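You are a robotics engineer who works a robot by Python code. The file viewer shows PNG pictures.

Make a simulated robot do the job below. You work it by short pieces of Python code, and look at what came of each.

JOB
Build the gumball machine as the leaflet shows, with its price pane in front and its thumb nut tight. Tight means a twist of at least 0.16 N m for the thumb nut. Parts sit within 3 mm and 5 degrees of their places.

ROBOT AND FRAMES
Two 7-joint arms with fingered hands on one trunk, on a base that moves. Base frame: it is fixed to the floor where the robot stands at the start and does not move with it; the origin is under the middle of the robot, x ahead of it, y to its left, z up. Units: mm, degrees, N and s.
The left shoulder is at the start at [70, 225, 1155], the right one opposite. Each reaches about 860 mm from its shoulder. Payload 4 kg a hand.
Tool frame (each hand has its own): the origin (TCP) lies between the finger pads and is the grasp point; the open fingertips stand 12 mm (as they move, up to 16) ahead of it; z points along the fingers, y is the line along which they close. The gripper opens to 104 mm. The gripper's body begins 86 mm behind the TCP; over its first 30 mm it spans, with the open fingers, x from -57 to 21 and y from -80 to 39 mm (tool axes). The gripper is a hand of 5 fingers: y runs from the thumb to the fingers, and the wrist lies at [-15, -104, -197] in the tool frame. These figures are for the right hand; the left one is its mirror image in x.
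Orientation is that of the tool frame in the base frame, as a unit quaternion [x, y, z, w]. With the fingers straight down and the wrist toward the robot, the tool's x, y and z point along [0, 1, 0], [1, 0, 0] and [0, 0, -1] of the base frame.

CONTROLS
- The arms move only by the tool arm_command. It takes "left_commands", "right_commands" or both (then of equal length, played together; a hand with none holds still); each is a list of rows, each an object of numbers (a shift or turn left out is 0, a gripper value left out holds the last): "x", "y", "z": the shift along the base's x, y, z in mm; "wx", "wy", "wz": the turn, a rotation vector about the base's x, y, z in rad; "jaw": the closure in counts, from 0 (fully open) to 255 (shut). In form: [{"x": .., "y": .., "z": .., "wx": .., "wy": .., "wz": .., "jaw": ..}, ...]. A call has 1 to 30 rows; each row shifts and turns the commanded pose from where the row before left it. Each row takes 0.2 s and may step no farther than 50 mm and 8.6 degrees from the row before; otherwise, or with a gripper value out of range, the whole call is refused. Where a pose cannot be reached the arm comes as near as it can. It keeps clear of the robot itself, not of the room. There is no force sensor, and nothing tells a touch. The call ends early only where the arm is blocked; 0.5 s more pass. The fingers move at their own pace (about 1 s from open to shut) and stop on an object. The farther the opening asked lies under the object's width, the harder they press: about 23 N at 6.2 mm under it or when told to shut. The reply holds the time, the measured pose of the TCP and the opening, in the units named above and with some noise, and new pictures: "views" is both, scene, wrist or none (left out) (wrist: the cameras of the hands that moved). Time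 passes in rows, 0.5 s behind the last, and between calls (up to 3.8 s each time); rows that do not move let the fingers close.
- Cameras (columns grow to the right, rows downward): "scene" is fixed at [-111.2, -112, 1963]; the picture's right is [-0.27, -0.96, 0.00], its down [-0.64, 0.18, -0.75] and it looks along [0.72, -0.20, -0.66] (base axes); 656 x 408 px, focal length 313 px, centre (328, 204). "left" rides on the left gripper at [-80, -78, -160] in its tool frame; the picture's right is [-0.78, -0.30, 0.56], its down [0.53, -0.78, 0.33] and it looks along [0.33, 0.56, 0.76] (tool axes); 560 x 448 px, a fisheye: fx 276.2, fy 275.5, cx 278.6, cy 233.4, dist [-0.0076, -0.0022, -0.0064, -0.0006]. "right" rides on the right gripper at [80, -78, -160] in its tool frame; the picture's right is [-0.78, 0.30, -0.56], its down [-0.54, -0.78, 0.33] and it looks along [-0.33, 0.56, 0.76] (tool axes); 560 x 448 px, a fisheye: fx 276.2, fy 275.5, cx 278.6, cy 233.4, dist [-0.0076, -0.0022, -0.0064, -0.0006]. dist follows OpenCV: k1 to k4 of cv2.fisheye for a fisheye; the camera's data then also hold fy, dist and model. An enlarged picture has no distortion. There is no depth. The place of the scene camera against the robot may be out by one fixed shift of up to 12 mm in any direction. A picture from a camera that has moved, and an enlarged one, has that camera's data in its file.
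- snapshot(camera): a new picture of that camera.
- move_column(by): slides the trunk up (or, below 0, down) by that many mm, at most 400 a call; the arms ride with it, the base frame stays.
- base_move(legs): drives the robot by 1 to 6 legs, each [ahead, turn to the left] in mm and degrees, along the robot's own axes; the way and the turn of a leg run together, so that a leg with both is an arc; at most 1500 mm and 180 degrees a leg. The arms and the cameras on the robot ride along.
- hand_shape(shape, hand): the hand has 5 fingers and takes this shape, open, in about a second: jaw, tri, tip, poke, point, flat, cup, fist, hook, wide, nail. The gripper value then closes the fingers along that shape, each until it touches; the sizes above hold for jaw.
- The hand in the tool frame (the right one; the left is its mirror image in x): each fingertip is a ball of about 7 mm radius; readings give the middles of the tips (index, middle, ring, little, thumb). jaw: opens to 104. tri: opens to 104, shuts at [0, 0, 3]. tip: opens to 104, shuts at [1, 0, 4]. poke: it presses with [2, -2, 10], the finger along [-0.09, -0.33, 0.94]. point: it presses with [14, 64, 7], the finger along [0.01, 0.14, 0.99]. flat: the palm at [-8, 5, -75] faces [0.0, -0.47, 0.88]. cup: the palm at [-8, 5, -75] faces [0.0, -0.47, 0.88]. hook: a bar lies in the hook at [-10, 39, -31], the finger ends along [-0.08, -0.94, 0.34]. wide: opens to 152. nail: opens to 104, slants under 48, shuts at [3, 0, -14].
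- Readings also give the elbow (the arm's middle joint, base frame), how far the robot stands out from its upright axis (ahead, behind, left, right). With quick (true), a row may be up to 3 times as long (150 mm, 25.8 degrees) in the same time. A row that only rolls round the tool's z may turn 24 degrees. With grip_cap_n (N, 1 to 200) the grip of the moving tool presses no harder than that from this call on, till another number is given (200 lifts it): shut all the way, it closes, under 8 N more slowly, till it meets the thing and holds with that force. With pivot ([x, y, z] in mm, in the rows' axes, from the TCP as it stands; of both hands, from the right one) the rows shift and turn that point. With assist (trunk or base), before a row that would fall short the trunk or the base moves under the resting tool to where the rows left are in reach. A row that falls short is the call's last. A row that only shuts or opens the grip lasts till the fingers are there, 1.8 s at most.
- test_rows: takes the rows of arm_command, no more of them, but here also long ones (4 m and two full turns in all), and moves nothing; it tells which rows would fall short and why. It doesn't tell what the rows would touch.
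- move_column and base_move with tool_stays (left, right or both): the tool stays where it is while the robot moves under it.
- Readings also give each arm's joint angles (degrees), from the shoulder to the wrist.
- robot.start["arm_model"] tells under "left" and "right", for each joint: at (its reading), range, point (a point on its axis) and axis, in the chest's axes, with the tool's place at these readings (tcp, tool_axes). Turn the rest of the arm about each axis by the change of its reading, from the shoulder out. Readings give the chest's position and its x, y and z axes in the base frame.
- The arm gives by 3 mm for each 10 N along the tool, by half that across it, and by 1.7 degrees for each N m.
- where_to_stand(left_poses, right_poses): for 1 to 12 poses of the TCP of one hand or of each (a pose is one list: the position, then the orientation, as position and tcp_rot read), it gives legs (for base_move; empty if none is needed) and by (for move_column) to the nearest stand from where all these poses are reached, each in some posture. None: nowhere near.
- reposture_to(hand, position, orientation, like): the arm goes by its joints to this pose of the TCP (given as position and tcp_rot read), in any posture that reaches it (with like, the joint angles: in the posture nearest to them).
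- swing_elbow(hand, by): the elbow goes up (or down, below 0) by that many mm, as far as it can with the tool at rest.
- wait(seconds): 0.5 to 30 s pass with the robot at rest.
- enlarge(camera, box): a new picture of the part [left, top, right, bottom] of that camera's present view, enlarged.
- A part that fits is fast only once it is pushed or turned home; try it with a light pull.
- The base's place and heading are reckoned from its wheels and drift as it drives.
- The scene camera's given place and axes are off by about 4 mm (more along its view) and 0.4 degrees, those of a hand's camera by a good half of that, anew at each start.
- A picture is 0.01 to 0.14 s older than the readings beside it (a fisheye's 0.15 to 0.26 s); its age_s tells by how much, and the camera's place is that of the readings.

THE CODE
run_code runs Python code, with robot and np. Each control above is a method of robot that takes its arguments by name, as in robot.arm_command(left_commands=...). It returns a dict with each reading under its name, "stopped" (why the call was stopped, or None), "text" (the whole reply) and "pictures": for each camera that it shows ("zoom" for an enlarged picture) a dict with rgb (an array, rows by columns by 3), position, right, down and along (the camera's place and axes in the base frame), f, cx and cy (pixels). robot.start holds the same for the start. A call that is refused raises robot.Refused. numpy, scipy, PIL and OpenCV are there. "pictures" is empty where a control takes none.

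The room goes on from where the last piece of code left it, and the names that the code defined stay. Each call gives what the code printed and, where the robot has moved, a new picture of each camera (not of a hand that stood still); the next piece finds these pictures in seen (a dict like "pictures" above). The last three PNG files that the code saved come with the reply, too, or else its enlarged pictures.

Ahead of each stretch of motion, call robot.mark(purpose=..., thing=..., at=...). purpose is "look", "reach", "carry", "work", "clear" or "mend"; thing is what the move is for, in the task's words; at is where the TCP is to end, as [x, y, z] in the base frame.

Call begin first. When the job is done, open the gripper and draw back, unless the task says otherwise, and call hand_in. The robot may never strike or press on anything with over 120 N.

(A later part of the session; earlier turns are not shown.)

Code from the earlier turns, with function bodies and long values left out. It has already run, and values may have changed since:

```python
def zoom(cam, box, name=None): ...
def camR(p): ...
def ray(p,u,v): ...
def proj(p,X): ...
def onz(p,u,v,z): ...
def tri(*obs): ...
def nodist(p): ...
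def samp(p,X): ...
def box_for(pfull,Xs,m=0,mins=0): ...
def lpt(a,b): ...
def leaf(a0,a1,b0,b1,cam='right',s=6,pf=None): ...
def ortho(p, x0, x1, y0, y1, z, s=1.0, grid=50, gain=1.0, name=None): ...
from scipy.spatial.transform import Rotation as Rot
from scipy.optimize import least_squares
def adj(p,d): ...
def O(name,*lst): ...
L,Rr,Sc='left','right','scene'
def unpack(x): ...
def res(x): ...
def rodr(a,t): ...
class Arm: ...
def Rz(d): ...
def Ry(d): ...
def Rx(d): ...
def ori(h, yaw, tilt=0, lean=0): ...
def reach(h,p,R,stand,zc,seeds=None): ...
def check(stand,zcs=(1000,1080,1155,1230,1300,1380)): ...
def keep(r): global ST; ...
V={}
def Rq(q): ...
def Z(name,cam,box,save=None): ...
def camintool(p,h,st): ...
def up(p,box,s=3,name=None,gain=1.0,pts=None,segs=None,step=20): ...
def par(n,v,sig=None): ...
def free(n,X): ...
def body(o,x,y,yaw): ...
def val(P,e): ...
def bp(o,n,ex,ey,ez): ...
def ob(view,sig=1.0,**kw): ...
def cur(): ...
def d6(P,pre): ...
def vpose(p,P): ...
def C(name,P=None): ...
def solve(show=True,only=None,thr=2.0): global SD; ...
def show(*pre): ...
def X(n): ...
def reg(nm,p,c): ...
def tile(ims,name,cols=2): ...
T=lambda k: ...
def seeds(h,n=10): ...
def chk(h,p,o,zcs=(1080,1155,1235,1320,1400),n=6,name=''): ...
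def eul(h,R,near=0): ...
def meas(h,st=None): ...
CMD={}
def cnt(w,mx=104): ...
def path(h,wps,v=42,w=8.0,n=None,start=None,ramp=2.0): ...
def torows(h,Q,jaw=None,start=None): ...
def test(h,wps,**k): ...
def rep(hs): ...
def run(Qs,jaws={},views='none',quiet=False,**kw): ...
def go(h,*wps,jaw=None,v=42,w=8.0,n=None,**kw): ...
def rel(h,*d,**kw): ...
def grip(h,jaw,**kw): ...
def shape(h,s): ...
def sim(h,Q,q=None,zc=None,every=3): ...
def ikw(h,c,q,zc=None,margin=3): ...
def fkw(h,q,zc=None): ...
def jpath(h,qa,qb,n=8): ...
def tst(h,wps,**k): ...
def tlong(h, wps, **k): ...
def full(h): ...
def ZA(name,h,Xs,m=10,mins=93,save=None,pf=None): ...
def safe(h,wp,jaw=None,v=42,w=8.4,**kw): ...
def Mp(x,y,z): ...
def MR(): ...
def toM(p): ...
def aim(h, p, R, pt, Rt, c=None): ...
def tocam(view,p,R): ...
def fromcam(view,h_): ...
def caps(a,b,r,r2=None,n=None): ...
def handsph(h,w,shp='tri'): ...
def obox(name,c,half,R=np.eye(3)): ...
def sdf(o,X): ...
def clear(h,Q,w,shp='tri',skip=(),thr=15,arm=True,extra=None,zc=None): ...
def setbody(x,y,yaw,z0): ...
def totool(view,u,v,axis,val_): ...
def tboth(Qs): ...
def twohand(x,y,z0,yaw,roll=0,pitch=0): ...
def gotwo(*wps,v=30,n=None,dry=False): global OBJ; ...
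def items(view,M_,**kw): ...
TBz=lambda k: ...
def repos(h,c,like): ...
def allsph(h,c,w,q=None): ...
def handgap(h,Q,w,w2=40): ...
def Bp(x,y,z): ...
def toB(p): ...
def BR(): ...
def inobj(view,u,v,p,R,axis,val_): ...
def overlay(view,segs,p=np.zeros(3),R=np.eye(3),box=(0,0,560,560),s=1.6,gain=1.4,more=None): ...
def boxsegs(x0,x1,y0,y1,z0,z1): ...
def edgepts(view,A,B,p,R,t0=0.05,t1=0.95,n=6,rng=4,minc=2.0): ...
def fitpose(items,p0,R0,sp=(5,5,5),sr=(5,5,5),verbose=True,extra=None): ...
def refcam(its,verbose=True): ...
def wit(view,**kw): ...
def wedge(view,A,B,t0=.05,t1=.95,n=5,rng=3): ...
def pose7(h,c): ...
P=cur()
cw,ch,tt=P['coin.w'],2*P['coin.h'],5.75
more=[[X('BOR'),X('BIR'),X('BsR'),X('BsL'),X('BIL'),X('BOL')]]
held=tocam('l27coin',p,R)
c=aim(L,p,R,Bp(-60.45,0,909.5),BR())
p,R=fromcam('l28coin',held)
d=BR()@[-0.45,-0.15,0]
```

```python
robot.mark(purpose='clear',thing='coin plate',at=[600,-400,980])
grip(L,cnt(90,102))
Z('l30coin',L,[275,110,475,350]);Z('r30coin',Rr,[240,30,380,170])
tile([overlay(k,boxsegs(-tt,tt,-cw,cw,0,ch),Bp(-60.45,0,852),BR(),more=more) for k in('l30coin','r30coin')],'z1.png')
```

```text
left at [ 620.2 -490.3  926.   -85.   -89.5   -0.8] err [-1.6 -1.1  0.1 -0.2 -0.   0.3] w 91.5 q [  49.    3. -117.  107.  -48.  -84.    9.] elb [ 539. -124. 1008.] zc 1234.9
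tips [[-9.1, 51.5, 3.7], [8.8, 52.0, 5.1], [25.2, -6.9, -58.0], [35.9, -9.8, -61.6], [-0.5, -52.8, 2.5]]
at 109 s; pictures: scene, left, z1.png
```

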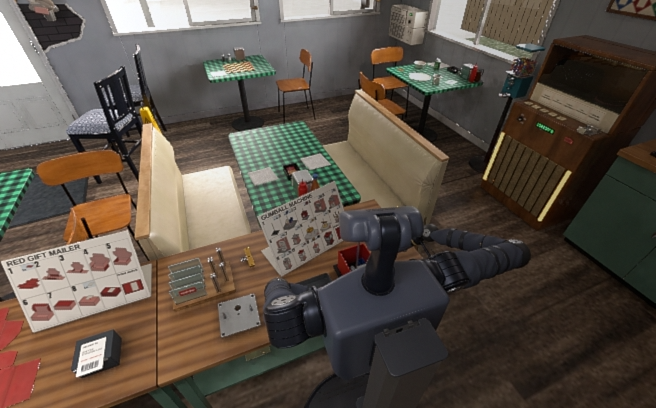

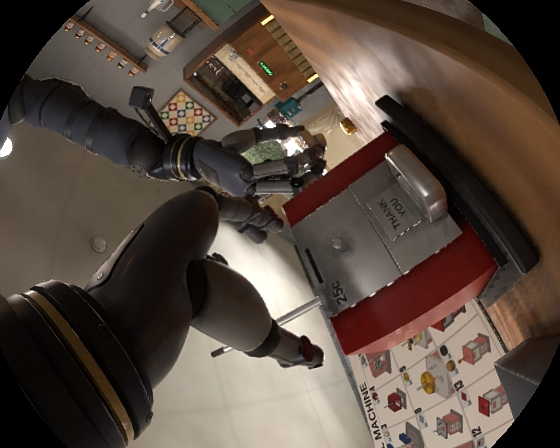

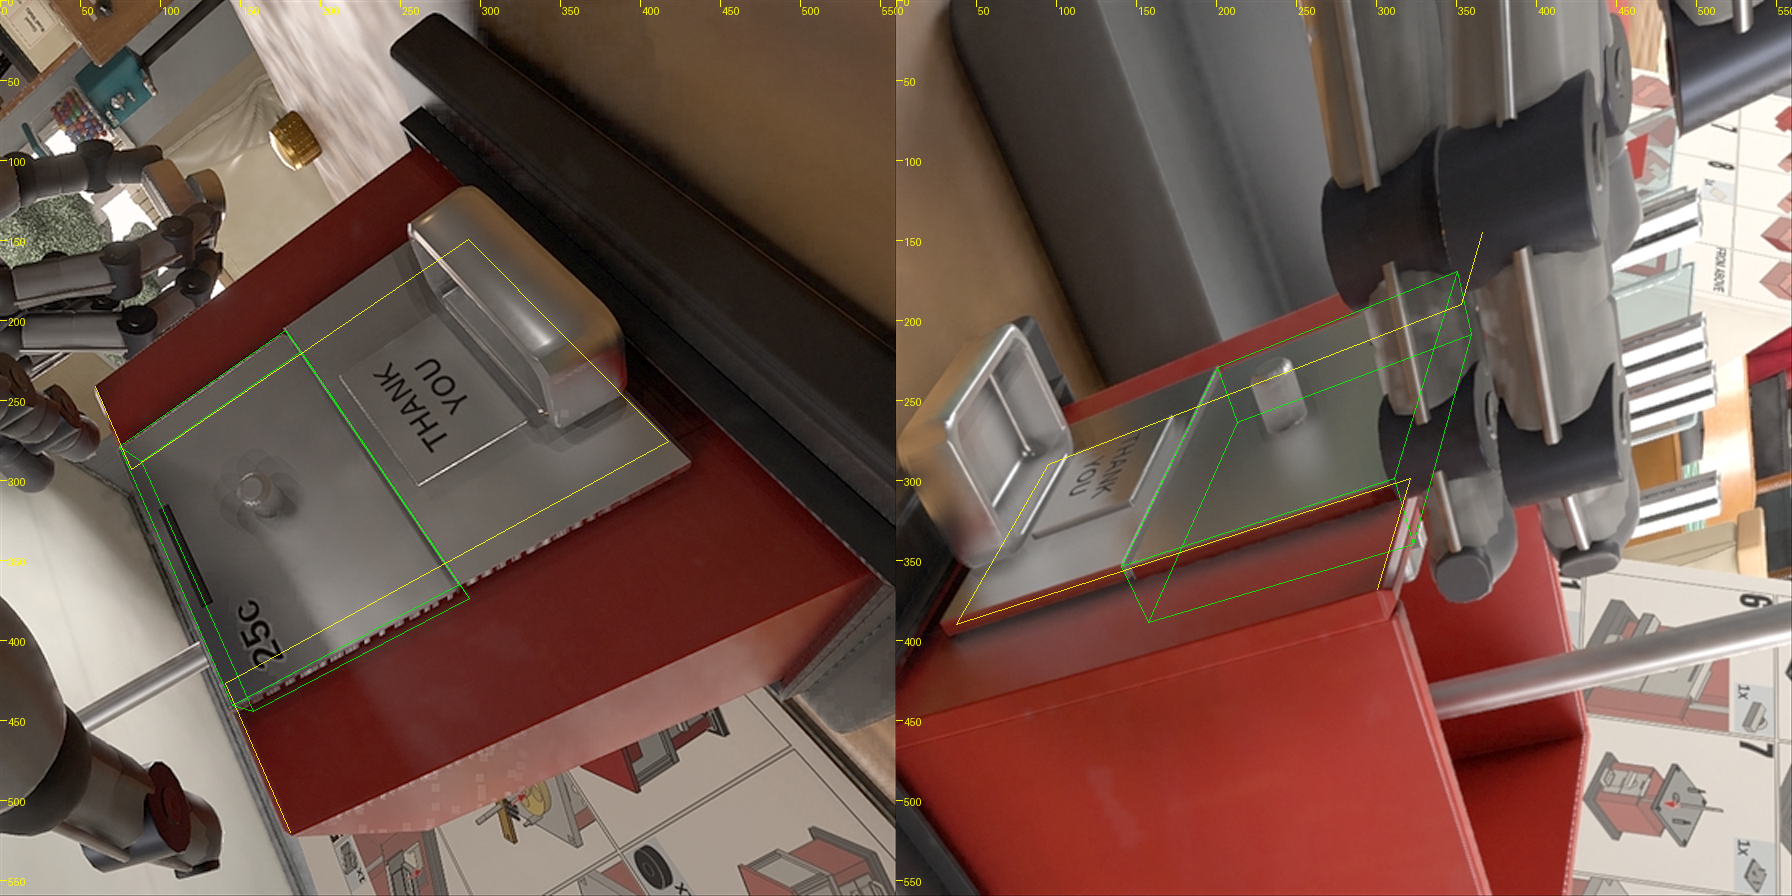

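```python
for w in('l30coin','r30coin'):
    for rg in (6,3):
        refcam(wedge(w,'BOR',Bp(-62.63,-62.63,800),.05,.8,rng=rg)+(wedge(w,'BOL',Bp(-62.63,62.63,800),.05,.8,rng=rg)+wedge(w,'BOL','BIL',rng=rg)+wedge(w,'BOR','BIR',rng=rg) if w[0]=='l' else wedge(w,'BOR','BIR',.05,.6,rng=rg)+wedge(w,'BOL',Bp(-62.63,62.63,800),.4,.8,rng=rg)),verbose=rg==3)
pg,e=tri((C('l30coin'),157.5,305),(C('r30coin'),233.8,230)); print(toB(pg),e)
def circ(r,z,c=(0,0),n=40): a=np.linspace(0,2*np.pi,n); return np.c_[c[0]+r*np.cos(a),c[1]+r*np.sin(a),np.full(n,z)].tolist()
hl_,hw_,hh_=P['han.l'],P['han.w'],P['han.h']
hsegs=lambda r=11,zh=10: [circ(r,0),circ(r,zh),[(hl_,hw_,hh_),(hl_,-hw_,hh_),(-hl_,-hw_,hh_),(-hl_,hw_,hh_),(hl_,hw_,hh_)]]+boxsegs(-5.3,5.3,-23.2,23.2,zh,hh_)
p0=np.array([P['han.x'],P['han.y'],P['tz']]); R0=Rz(P['han.yaw'])
ob('r25han',1.5,haNL=(245,128),haFL=(274,148),haFR=(205,362),haNR=(170,345)); 
refcam(wit('r25han',haNL=(245,128),haFL=(274,148),haFR=(205,362),haNR=(170,345)))
tile([overlay('r25han',hsegs(),p0,R0,box=(60,90,340,420),s=2.4),overlay('r24han',hsegs(),p0,R0,box=(140,110,420,440),s=2.4),overlay('r7box',hsegs(),p0,R0,box=(230,300,400,440),s=4),overlay('r18han',hsegs(),p0,R0,box=(250,50,430,250),s=3.7)],'z1.png')
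```

```text
st41left [ 0.55 -0.39  0.94 -0.    0.01  0.11] res [-0.1  0.5 -0.4 -0.6 -0.7  0.4  0.2  0.2  0.1 -0.  -0.3 -0.5 -0.4 -0.4  0.1 -1.  -0.9 -0.5 -0.9  1.9]
st41right [-0.36 -0.17  0.04  0.02  0.05  0.05] res [-0.3 -0.8  1.   0.9 -1.   0.1  0.1  0.1  0.   0.   0.3 -0.8  0.2  0.3  0.2]
[-75.46   0.09 875.8 ] [0.1, 0.1]
st35right [-0.36 -0.6  -0.17 -0.1  -0.03 -0.22] res [ 0.9  0.3  1.5 -0.5 -1.4  0.9 -0.9 -1.1]
at 109 s; pictures: z1.png
```

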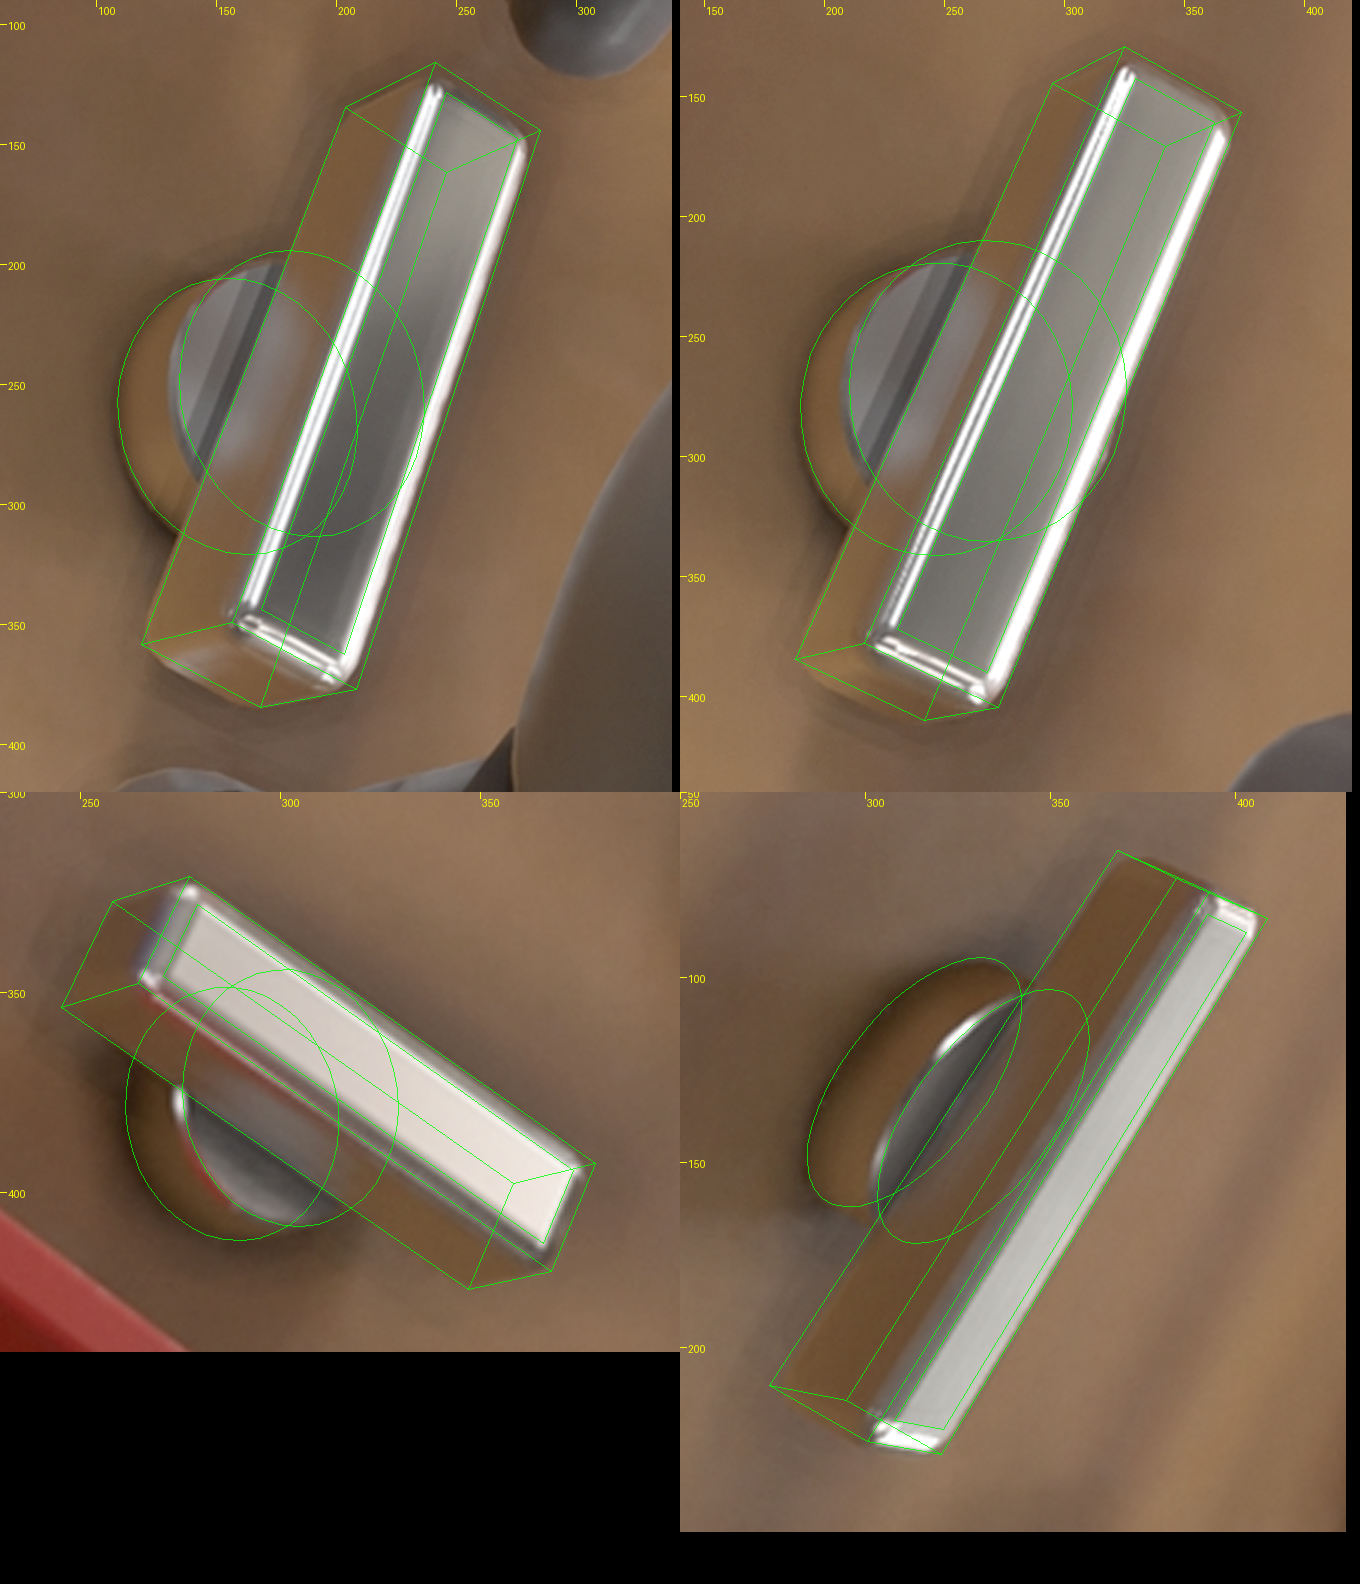

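```python
obox('plates',Bp(-60.5,0,857),(6,37,48),BR()); obox('cup',Bp(-81,0,816),(15,22,8),BR()); obox('peg',Bp(-71,0,876),(5,4,4),BR())
lo=np.r_[Bp(-10,180,885),-84,-30,0]
wl=[CMD[L]+[-12,0,35,0,8,0],(625,-395,965,-84,-55,0),lo]
ht=np.r_[Bp(-109,0,873),96.1,-90,0]
wr=[(625,-630,885,93,-58,0),np.r_[Bp(-125,-25,878),96,-86,0],ht]
QL=path(L,wl,n=12); QR=path(Rr,wr,w=7); QR=np.vstack([np.tile(CMD[Rr],(5,1)),QR]); print(len(QL),len(QR))
clear(L,QL,90,thr=20);clear(Rr,QR,46,thr=22); tboth({L:QL,Rr:QR})
dyaw=P['deck.yaw']; dg=np.r_[np.array([P['deck.x'],P['deck.y'],0])+Rz(dyaw)@[-29,0,800.5],dyaw+180,35,0]
dpl=np.r_[Bp(29,0,917),6.1,35,0]
for sgn in (0,-360):
    g_=dg+[0,0,0,sgn,0,0]
    w1=wl+[(640,-140,950,(g_[3]-84)/2,0,0),g_+[0,0,60,0,0,0],g_]
    w2=[g_+[0,0,100,0,0,0],(640,-150,1030,(g_[3]+6)/2,35,0),dpl+[-10,60,200,0,0,0],dpl+[0,0,190,0,0,0],dpl]
    print(sgn,tlong(L,w1)); print(tlong(L,w1+w2))
```

```text
12 16
clear: fing/bodyFR 7@0, fing/bodyR 9@0, fing/plates 14@0, thumb/bodyFL 18@0, thumb/bodyL 19@0
clear: all > 22
every row is in reach
0 46 rows: left hand would fall short: row 21, 22, 23, 24, 25, 26, 27, 28, 29, 30 (row 21: joint 6, 7 at its end (1 is at the shoulder); short by 7.0 mm and 6.0 degrees; another posture of the arm reaches the last pose; with assist the robot looks for a place from which 
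78 rows: left hand would fall short: row 13, 14, 15, 16, 17, 18, 19, 20, 21, 22, 23, 24, 25 (row 13: joint 6, 7 at its end (1 is at the shoulder); short by 18.0 mm and 14.0 degrees; another posture of the arm reaches the last pose; with assist the robot looks for a pla
-360 26 rows: every row is in reach
58 rows: every row is in reach
at 109 s; pictures: scene
```

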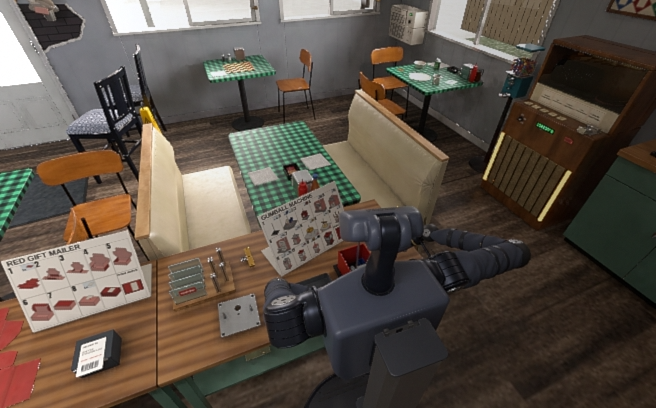

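```python
def gap2(QL,QR,wl_,wr_):
    N=max(len(QL),len(QR)); best=(1e9,)
    for i in range(N):
        A=allsph(L,QL[min(i,len(QL)-1)],wl_);B_=allsph(Rr,QR[min(i,len(QR)-1)],wr_)
        best=min(best,((np.linalg.norm(A[:,None,:3]-B_[None,:,:3],axis=2)-A[:,None,3]-B_[None,:,3]).min(),i))
    print('gap',np.round(best)); return best[0]
robot.mark(purpose='carry',thing='handle',at=Bp(-88,0,873).round().tolist())
if gap2(QL,QR,90,46)>25: run({L:QL,Rr:QR})
print(ST['right_fingertips'])
```

```text
gap [71.  0.]
left at [ 654.9 -304.4  886.2  -84.1  -30.1    0.2] err [-1.4 -0.1  1.2 -0.1 -0.1  0.2] w 91.4 q [ 60.  45. -93. 126.  27. -46.   1.] elb [ 499.   92. 1106.] zc 1234.5
right at [ 577.4 -494.1  872.4   96.3  -90.     0.2] err [ 0.2 -0.2 -0.6  0.2 -0.   0.2] w 36.9 q [-45.  12.  -0. 120. -60.  37. -26.] elb [ 101. -662.  991.] zc 1234.5
[[7.9, 18.9, 2.8], [-10.4, 29.8, 4.0], [-25.1, -4.1, -66.3], [-36.9, -5.0, -71.5], [-0.9, -26.7, 3.1]]
at 114 s; pictures: scene, right, left
```

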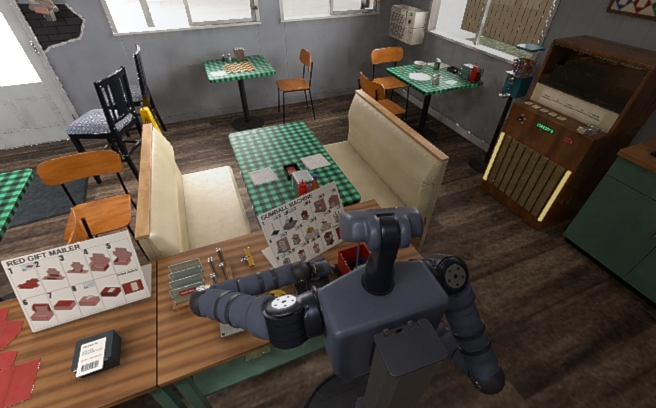

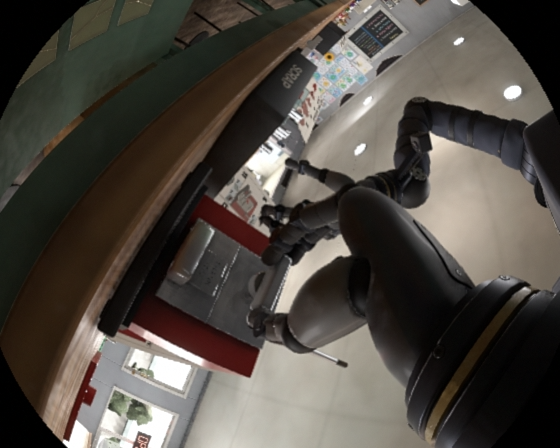

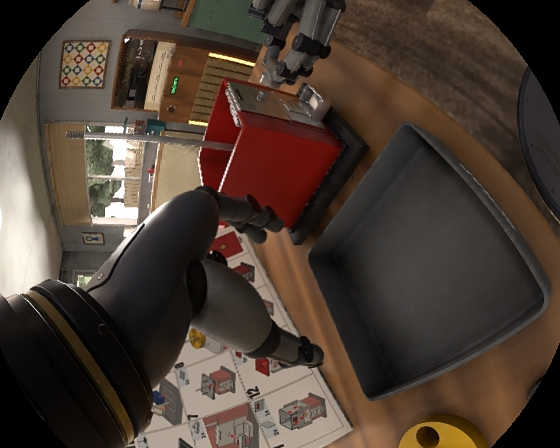

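```python
Z('l31han',L,[218,35,311,128]);Z('r31han',Rr,[212,232,312,332]);Z('r31body',Rr,[110,180,310,385])
pg=Bp(-75.4,0.05,875.8)
RH=BR()@Ry(-90)  # handle z (toward its bar) -> -x of the body
ph=Bp(-88,0,876)
def pegsegs(): return [(np.array(circ(3.9,z))@RH.T+Bp(-66.2,0.05,875.8)).tolist() for z in (0,9.2)]
more=[[X('BOR'),X('BIR')],[X('BIL'),X('BOL')],[X('BOL'),Bp(-62.63,62.63,800)],[X('BOR'),Bp(-62.63,-62.63,800)]]+pegsegs()
tile([overlay(k,hsegs(11,8.5),ph,RH,more=more,gain=1.7) for k in('l31han','r31han')],'z1.png')
tile([up(V[k],[0,0,560,560],1.6,gain=1.7,step=50) for k in('l31han','r31han')],'z2.png')
```

```text
at 114 s; pictures: z1.png, z2.png
```

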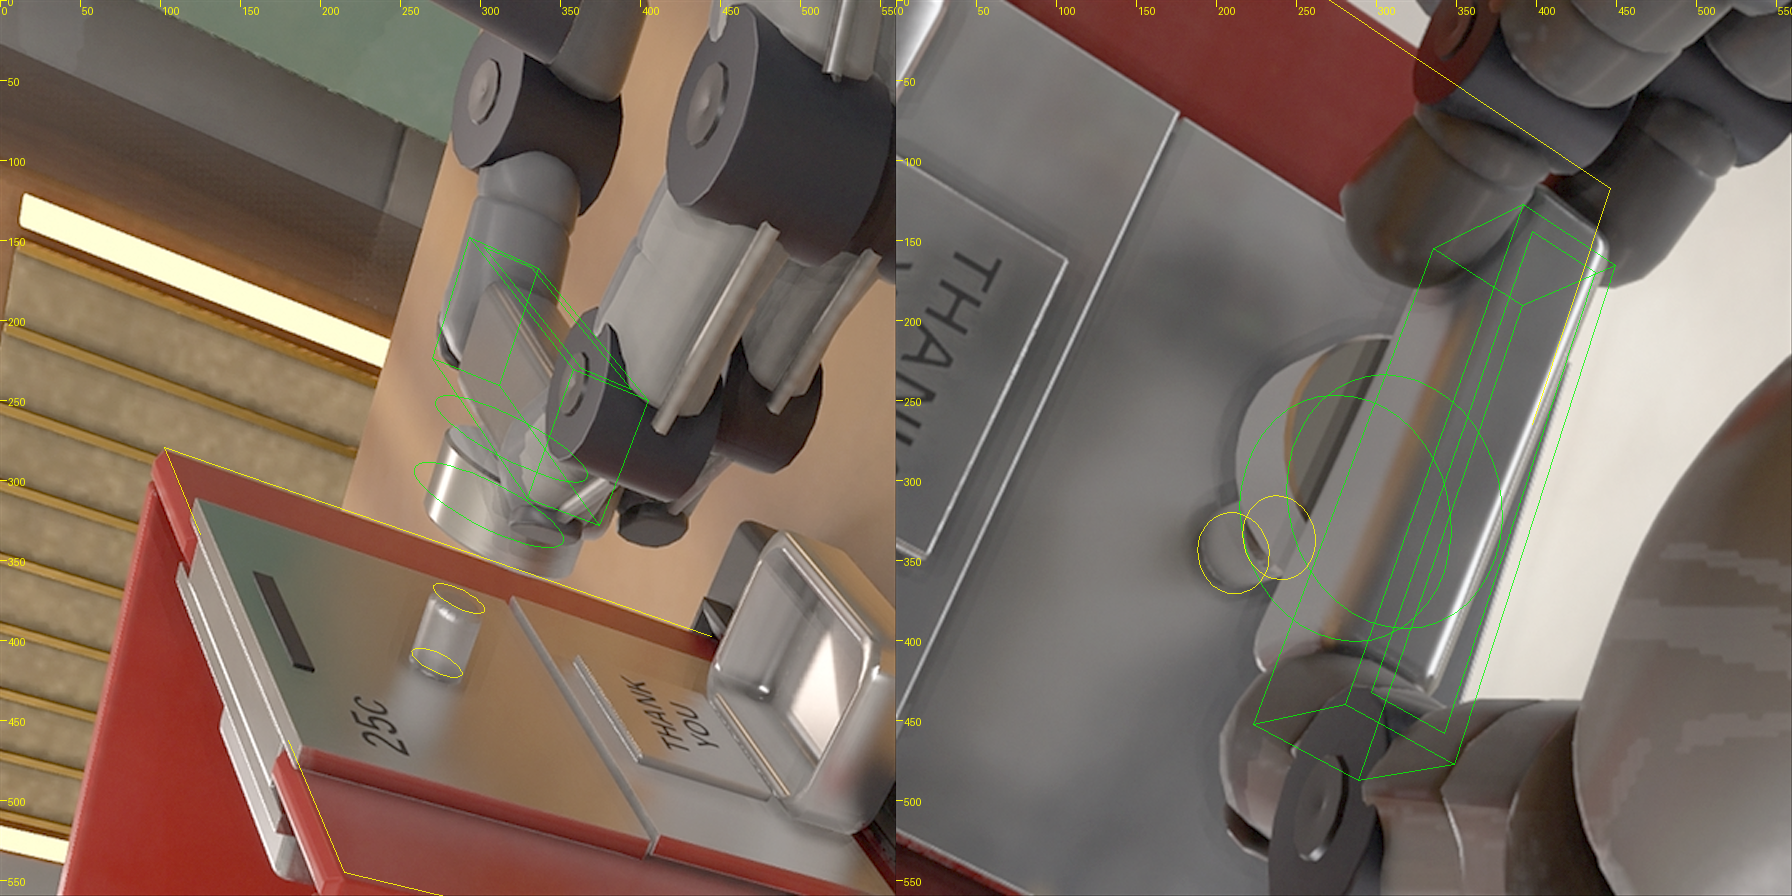

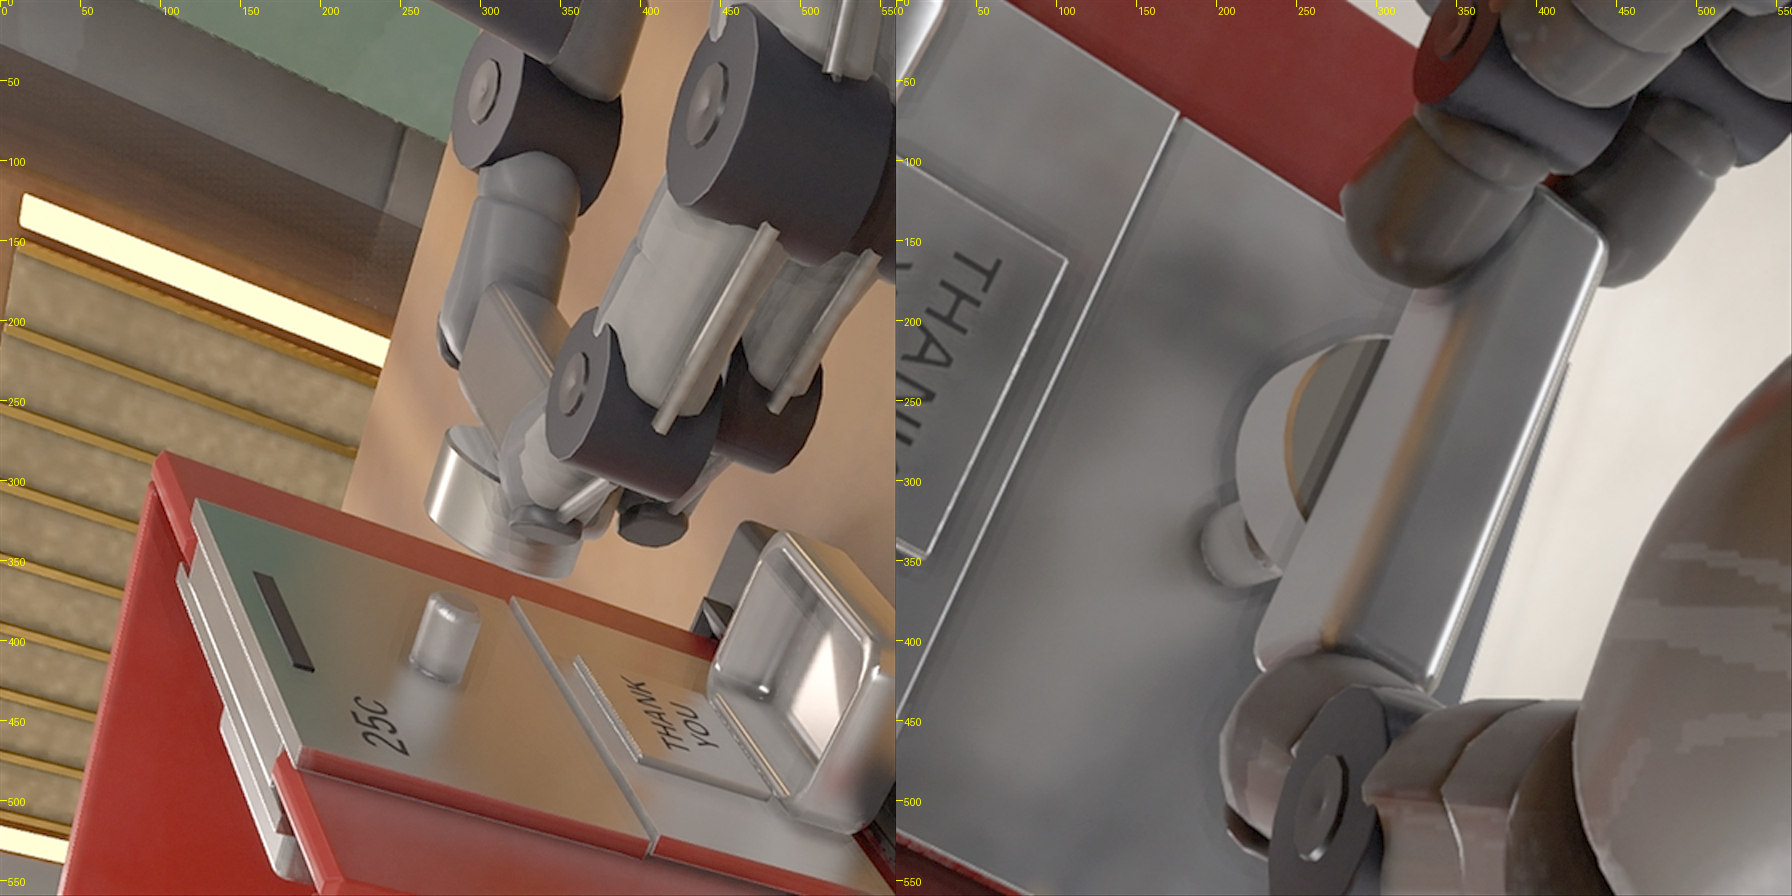

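```python
def resid(q,uv):
    if q.ndim==1: return list(q-uv)
    uv=np.array(uv,float)
    if len(q)>2:
        d=q[1:]-q[:-1]; t=np.clip(((uv-q[:-1])*d).sum(1)/((d*d).sum(1)+1e-12),0,1); i=np.argmin(np.linalg.norm(q[:-1]+t[:,None]*d-uv,axis=1)); q=q[i:i+2]
    d=q[1]-q[0]; e=uv-q[0]; return [(d[0]*e[1]-d[1]*e[0])/np.linalg.norm(d)]
def fitpose(items,p0,R0,sp=(5,5,5),sr=(5,5,5),verbose=True,extra=None):
    Cs={w:C(w) for w,_,_ in items}
    def f(x):
        R=Rot.from_rotvec(np.radians(x[3:])).as_matrix()@R0; p=p0+x[:3]; r=[]
        for w,m,uv in items: r+=resid(proj(Cs[w],np.array(m,float)@R.T+p),uv)
        return np.r_[r,x[:3]/np.array(sp),x[3:]/np.array(sr)]
    s=least_squares(f,np.zeros(6),loss='soft_l1',f_scale=1.5); x=s.x; sd=np.sqrt(np.diag(np.linalg.inv(s.jac.T@s.jac)))
    R=Rot.from_rotvec(np.radians(x[3:])).as_matrix()@R0; p=p0+x[:3]
    if verbose: print('pose',p.round(2),'rpy',Rot.from_matrix(R).as_euler('xyz',degrees=True).round(2),'sd',sd.round(2),'\n res',s.fun[:-6].round(1))
    return p,R
def on(view,m,pts,s=1.6,off=(0,0),org=(0,0)): return [(view,m,(org[0]+(u-off[0])/s,org[1]+(v-off[1])/s)) for u,v in pts]
cpl=lambda y,z:Bp(-66.2,y,z)
ZC0=852.6
refcam([('l31han',pg,(456/1.6,603/1.6)),('l31han',X('BOR'),(164/1.6,452/1.6)),('l31han',cpl(-36.9,ZC0+51.8),(201/1.6,501/1.6)),('l31han',cpl(36.9,ZC0+51.8),(301/1.6,745/1.6)),('l31han',cpl(-36.9,ZC0),(512/1.6,598/1.6)),('l31han',cpl(36.9,ZC0),(652/1.6,836/1.6))]+wedge('l31han','BOR',Bp(-62.63,-62.63,800),.05,.5,rng=5))
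for rg in (7,3): refcam(wedge('r31body','BOR',Bp(-62.63,-62.63,800),.05,.9,rng=rg)+wedge('r31body','BOL',Bp(-62.63,62.63,800),.4,.9,rng=rg)+wedge('r31body','BOR','BIR',.05,.5,rng=rg)+[('r31han',cpl(36.9,ZC0),((1181-896)/1.6,116/1.6)),('r31han',Bp(-66.2,0.05,875.8),((1234-896)/1.6,549/1.6))],verbose=rg==3)
c0,c1=circ(11,0,n=90),circ(11,8.5,n=90)
it=on('l31han',c0,[(425,503),(432,520),(455,541),(490,560),(530,574),(560,578),(574,570)])+on('l31han',c1,[(450,427),(447,440),(465,462),(497,482)])
it+=on('r31han',c0,[(1237,450),(1242,410),(1265,375),(1240,510),(1255,548),(1278,573)],off=(896,0))+on('r31han',c1,[(1287,440),(1292,400),(1320,355),(1360,337),(1292,490),(1306,520)],off=(896,0))
it+=on('r31han',(hl_,hw_,hh_),[(1598,238)],off=(896,0))+on('r31han',(hl_,-hw_,hh_),[(1426,672)],off=(896,0))+on('r31han',[(-5.3,-23,10),(-5.3,23,10)],[(1410,293),(1340,445),(1258,632)],off=(896,0))+on('r31han',[(5.3,-23,22.5),(5.3,23,22.5)],[(1608,255),(1530,455),(1438,685)],off=(896,0))
p,R=fitpose(it,Bp(-84,3,874),RH,sr=(4,4,4)); print(toB(p),np.degrees(Rot.from_matrix(BR().T@R@RH.T@BR()).as_rotvec()))
tile([overlay(k,hsegs(11,8.5),p,R,more=more,gain=1.7) for k in('l31han','r31han')],'z1.png')
```

```text
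st42left [ 0.82 -0.57 -0.3   0.03  0.12  0.04] res [ 1.3 -0.2 -0.  -0.4 -0.9 -3.   2.7 -1.8 -3.1  0.5  0.5  0.6 -0.7 -0.6 -0.4 -0.3 -0.3]
st42right [-0.37  0.54  1.7   0.1   0.01 -0.16] res [-0.2 -0.3 -0.   0.2  0.3  0.   0.1  0.2  0.1  0.4  0.6  0.9  0.8  0.8  0.8  0.3  1.2  2.2 -0.6]
pose [ 599.36 -488.52  874.33] rpy [ 77.43 -85.46 -73.05] sd [0.07 0.15 0.11 0.26 0.4  0.4 ] 
 res [ 0.1  1.1  1.3  0.2 -0.7 -0.7 -0.2  0.6  0.1  0.1 -1.2 -1.8  1.9  3.2  0.3  2.1  1.4 -2.9 -1.7 -0.7 -1.3 -1.3 -1.6  0.5  2.3  1.2  0.  -0.6 -1.3  0.1  0.1
  0.4 -0.7]
[-86.35   2.95 874.33] [ 4.44  0.92 -1.77]
at 114 s; pictures: z1.png
```

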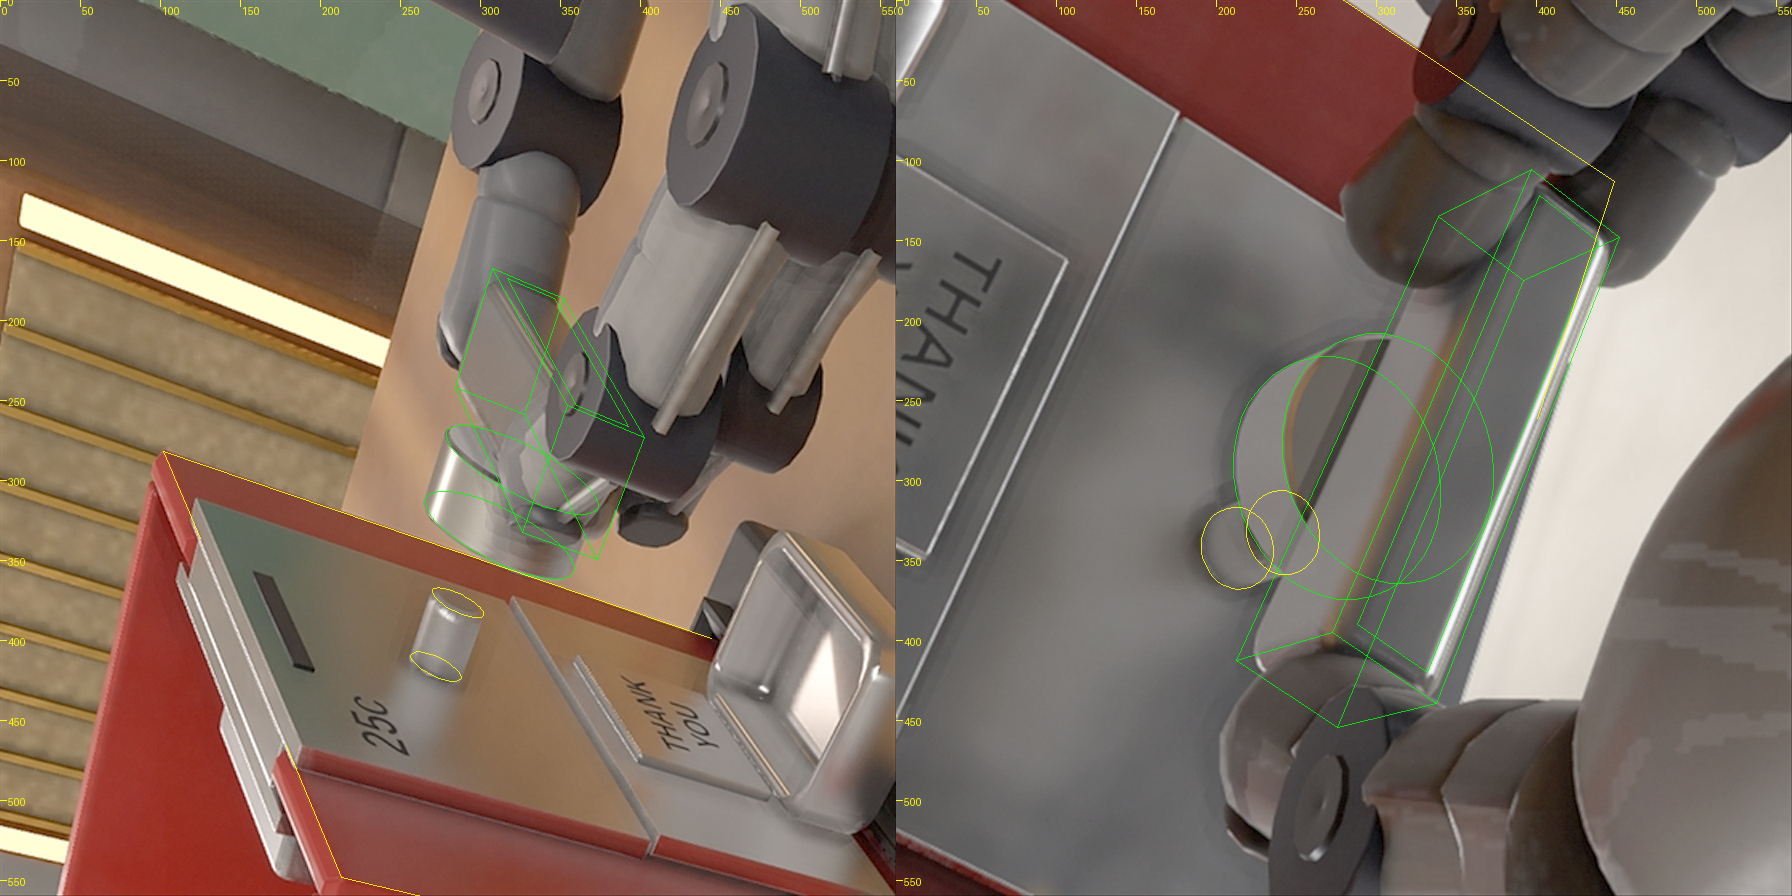

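```python
held=tocam('r31han',p,R)
c=aim(Rr,p,R,Bp(-78.5,0.05,875.8),RH); print(c-CMD[Rr])
go(Rr,c+np.r_[BR()@[-3,0,0],0,0,0],c,v=4,w=2)
```

```text
[ 8.33 -2.83  1.37  1.74 -0.86 -4.46]
right at [ 585.7 -496.8  874.3   97.8  -90.8   -4.5] err [ 0.2 -0.1 -0.1  0.   0.  -0.1] w 36.9 q [-43.  15.  -1. 120. -63.  36. -25.] elb [ 113. -676.  988.] zc 1234.5
at 116 s; pictures: scene, right
```

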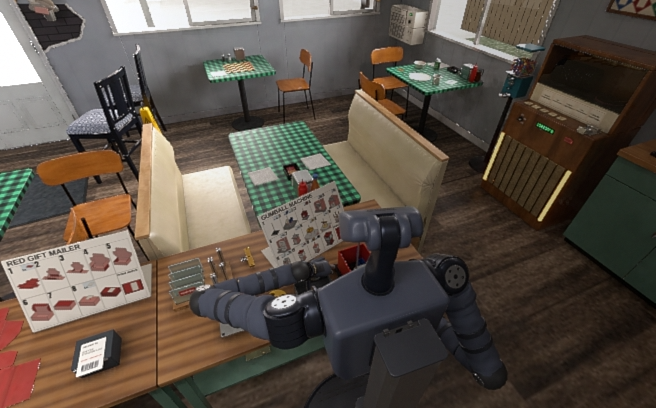

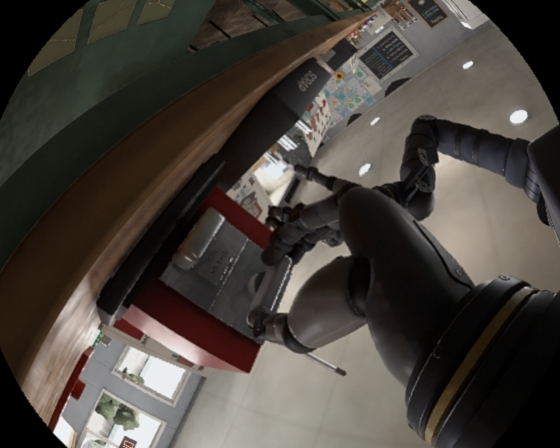

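```python
Z('l32han',L,[218,35,311,128]);Z('r32han',Rr,[212,232,312,332]);Z('r32body',Rr,[110,180,310,385])
refcam([('l32han',pg,(456/1.6,603/1.6)),('l32han',X('BOR'),(164/1.6,452/1.6)),('l32han',cpl(-36.9,ZC0+51.8),(201/1.6,501/1.6)),('l32han',cpl(36.9,ZC0+51.8),(301/1.6,745/1.6)),('l32han',cpl(-36.9,ZC0),(512/1.6,598/1.6)),('l32han',cpl(36.9,ZC0),(652/1.6,836/1.6))])
for rg in (7,3): refcam(wedge('r32body','BOR',Bp(-62.63,-62.63,800),.05,.9,rng=rg)+wedge('r32body','BOL',Bp(-62.63,62.63,800),.4,.9,rng=rg)+wedge('r32body','BOR','BIR',.05,.5,rng=rg)+wedge('r32body',cpl(-36.9,ZC0),cpl(-36.9,810),rng=rg),verbose=rg==3)
p,R=fromcam('r32han',held); print(toB(p),np.degrees(Rot.from_matrix(BR().T@R@RH.T@BR()).as_rotvec()))
tile([overlay(k,hsegs(11,8.5),p,R,more=more,gain=1.7) for k in('l32han','r32han')],'z1.png')
```

```text
st43left [ 0.71 -0.36 -0.27 -0.04  0.12 -0.02] res [ 1.   0.3 -0.2  0.5 -1.1 -2.3  2.6 -1.5 -3.4  1.1  0.3  0.8]
st43right [-1.43  0.54 -0.96  0.02  0.22 -0.01] res [-0.1 -0.2 -0.1 -0.1 -0.1 -0.6 -0.3 -0.3 -0.2 -0.3 -0.   0.2  0.2  0.1  0.1  0.4  0.5  0.7  0.6  0.6]
[-79.78  -1.92 874.9 ] [-0.3   0.11 -0.37]
at 116 s; pictures: z1.png
```

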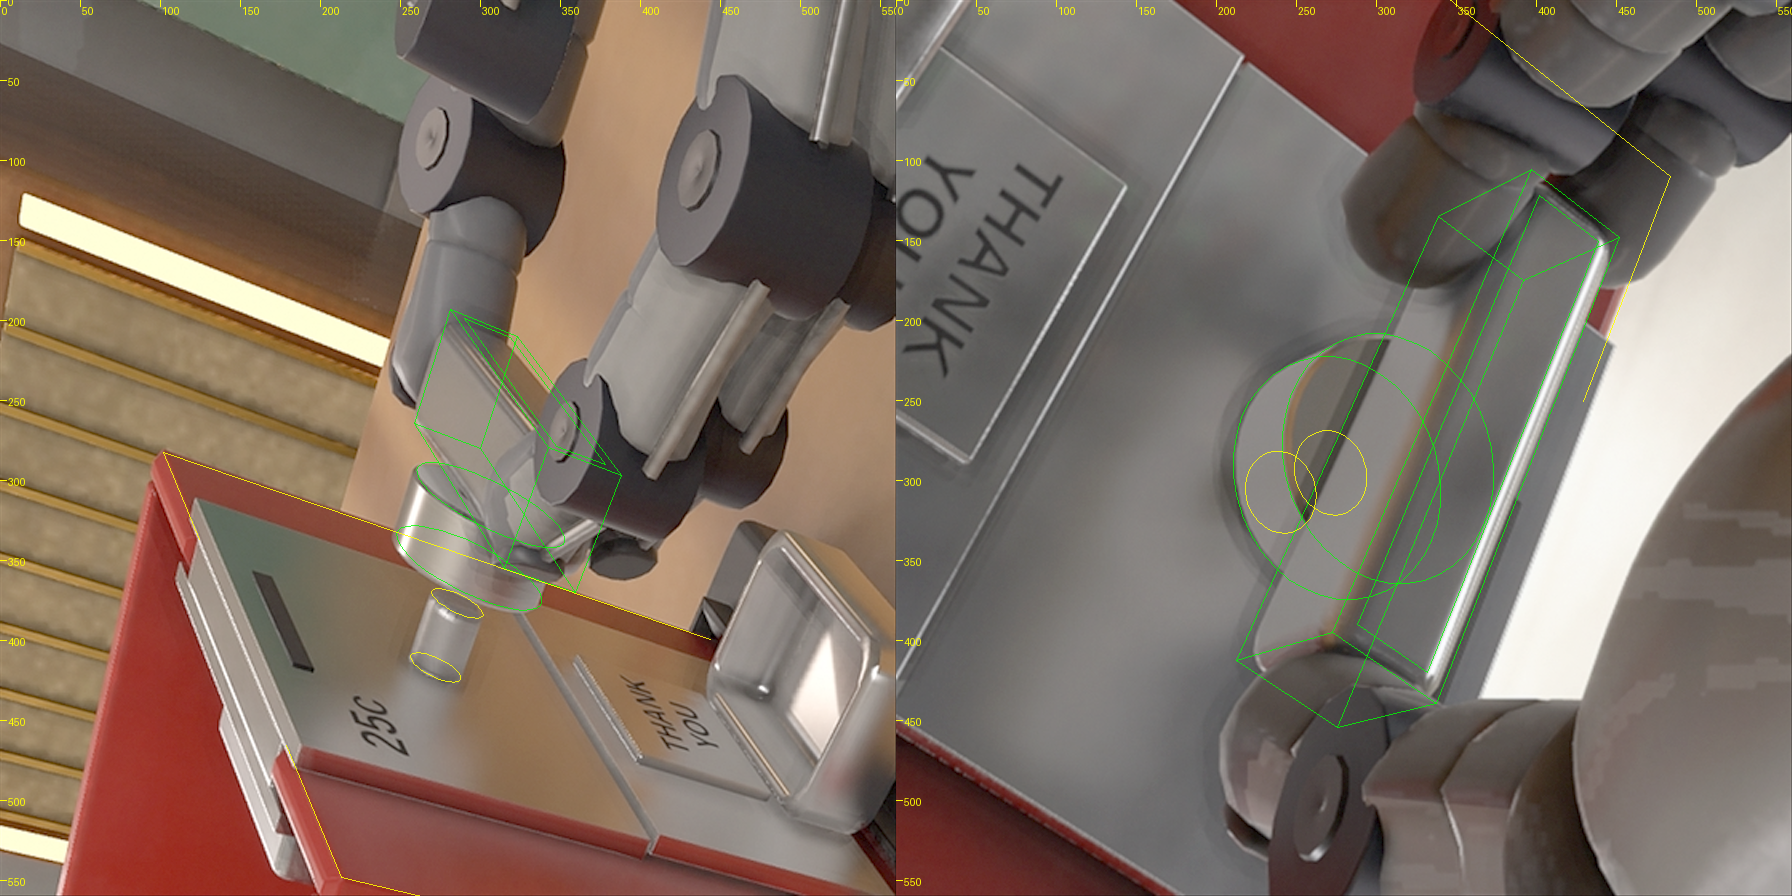

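```python
tile([up(V[k],[0,0,560,560],1.6,gain=1.8,step=50) for k in('r31body','r32body')],'z1.png')
```

```text
at 116 s; pictures: z1.png
```

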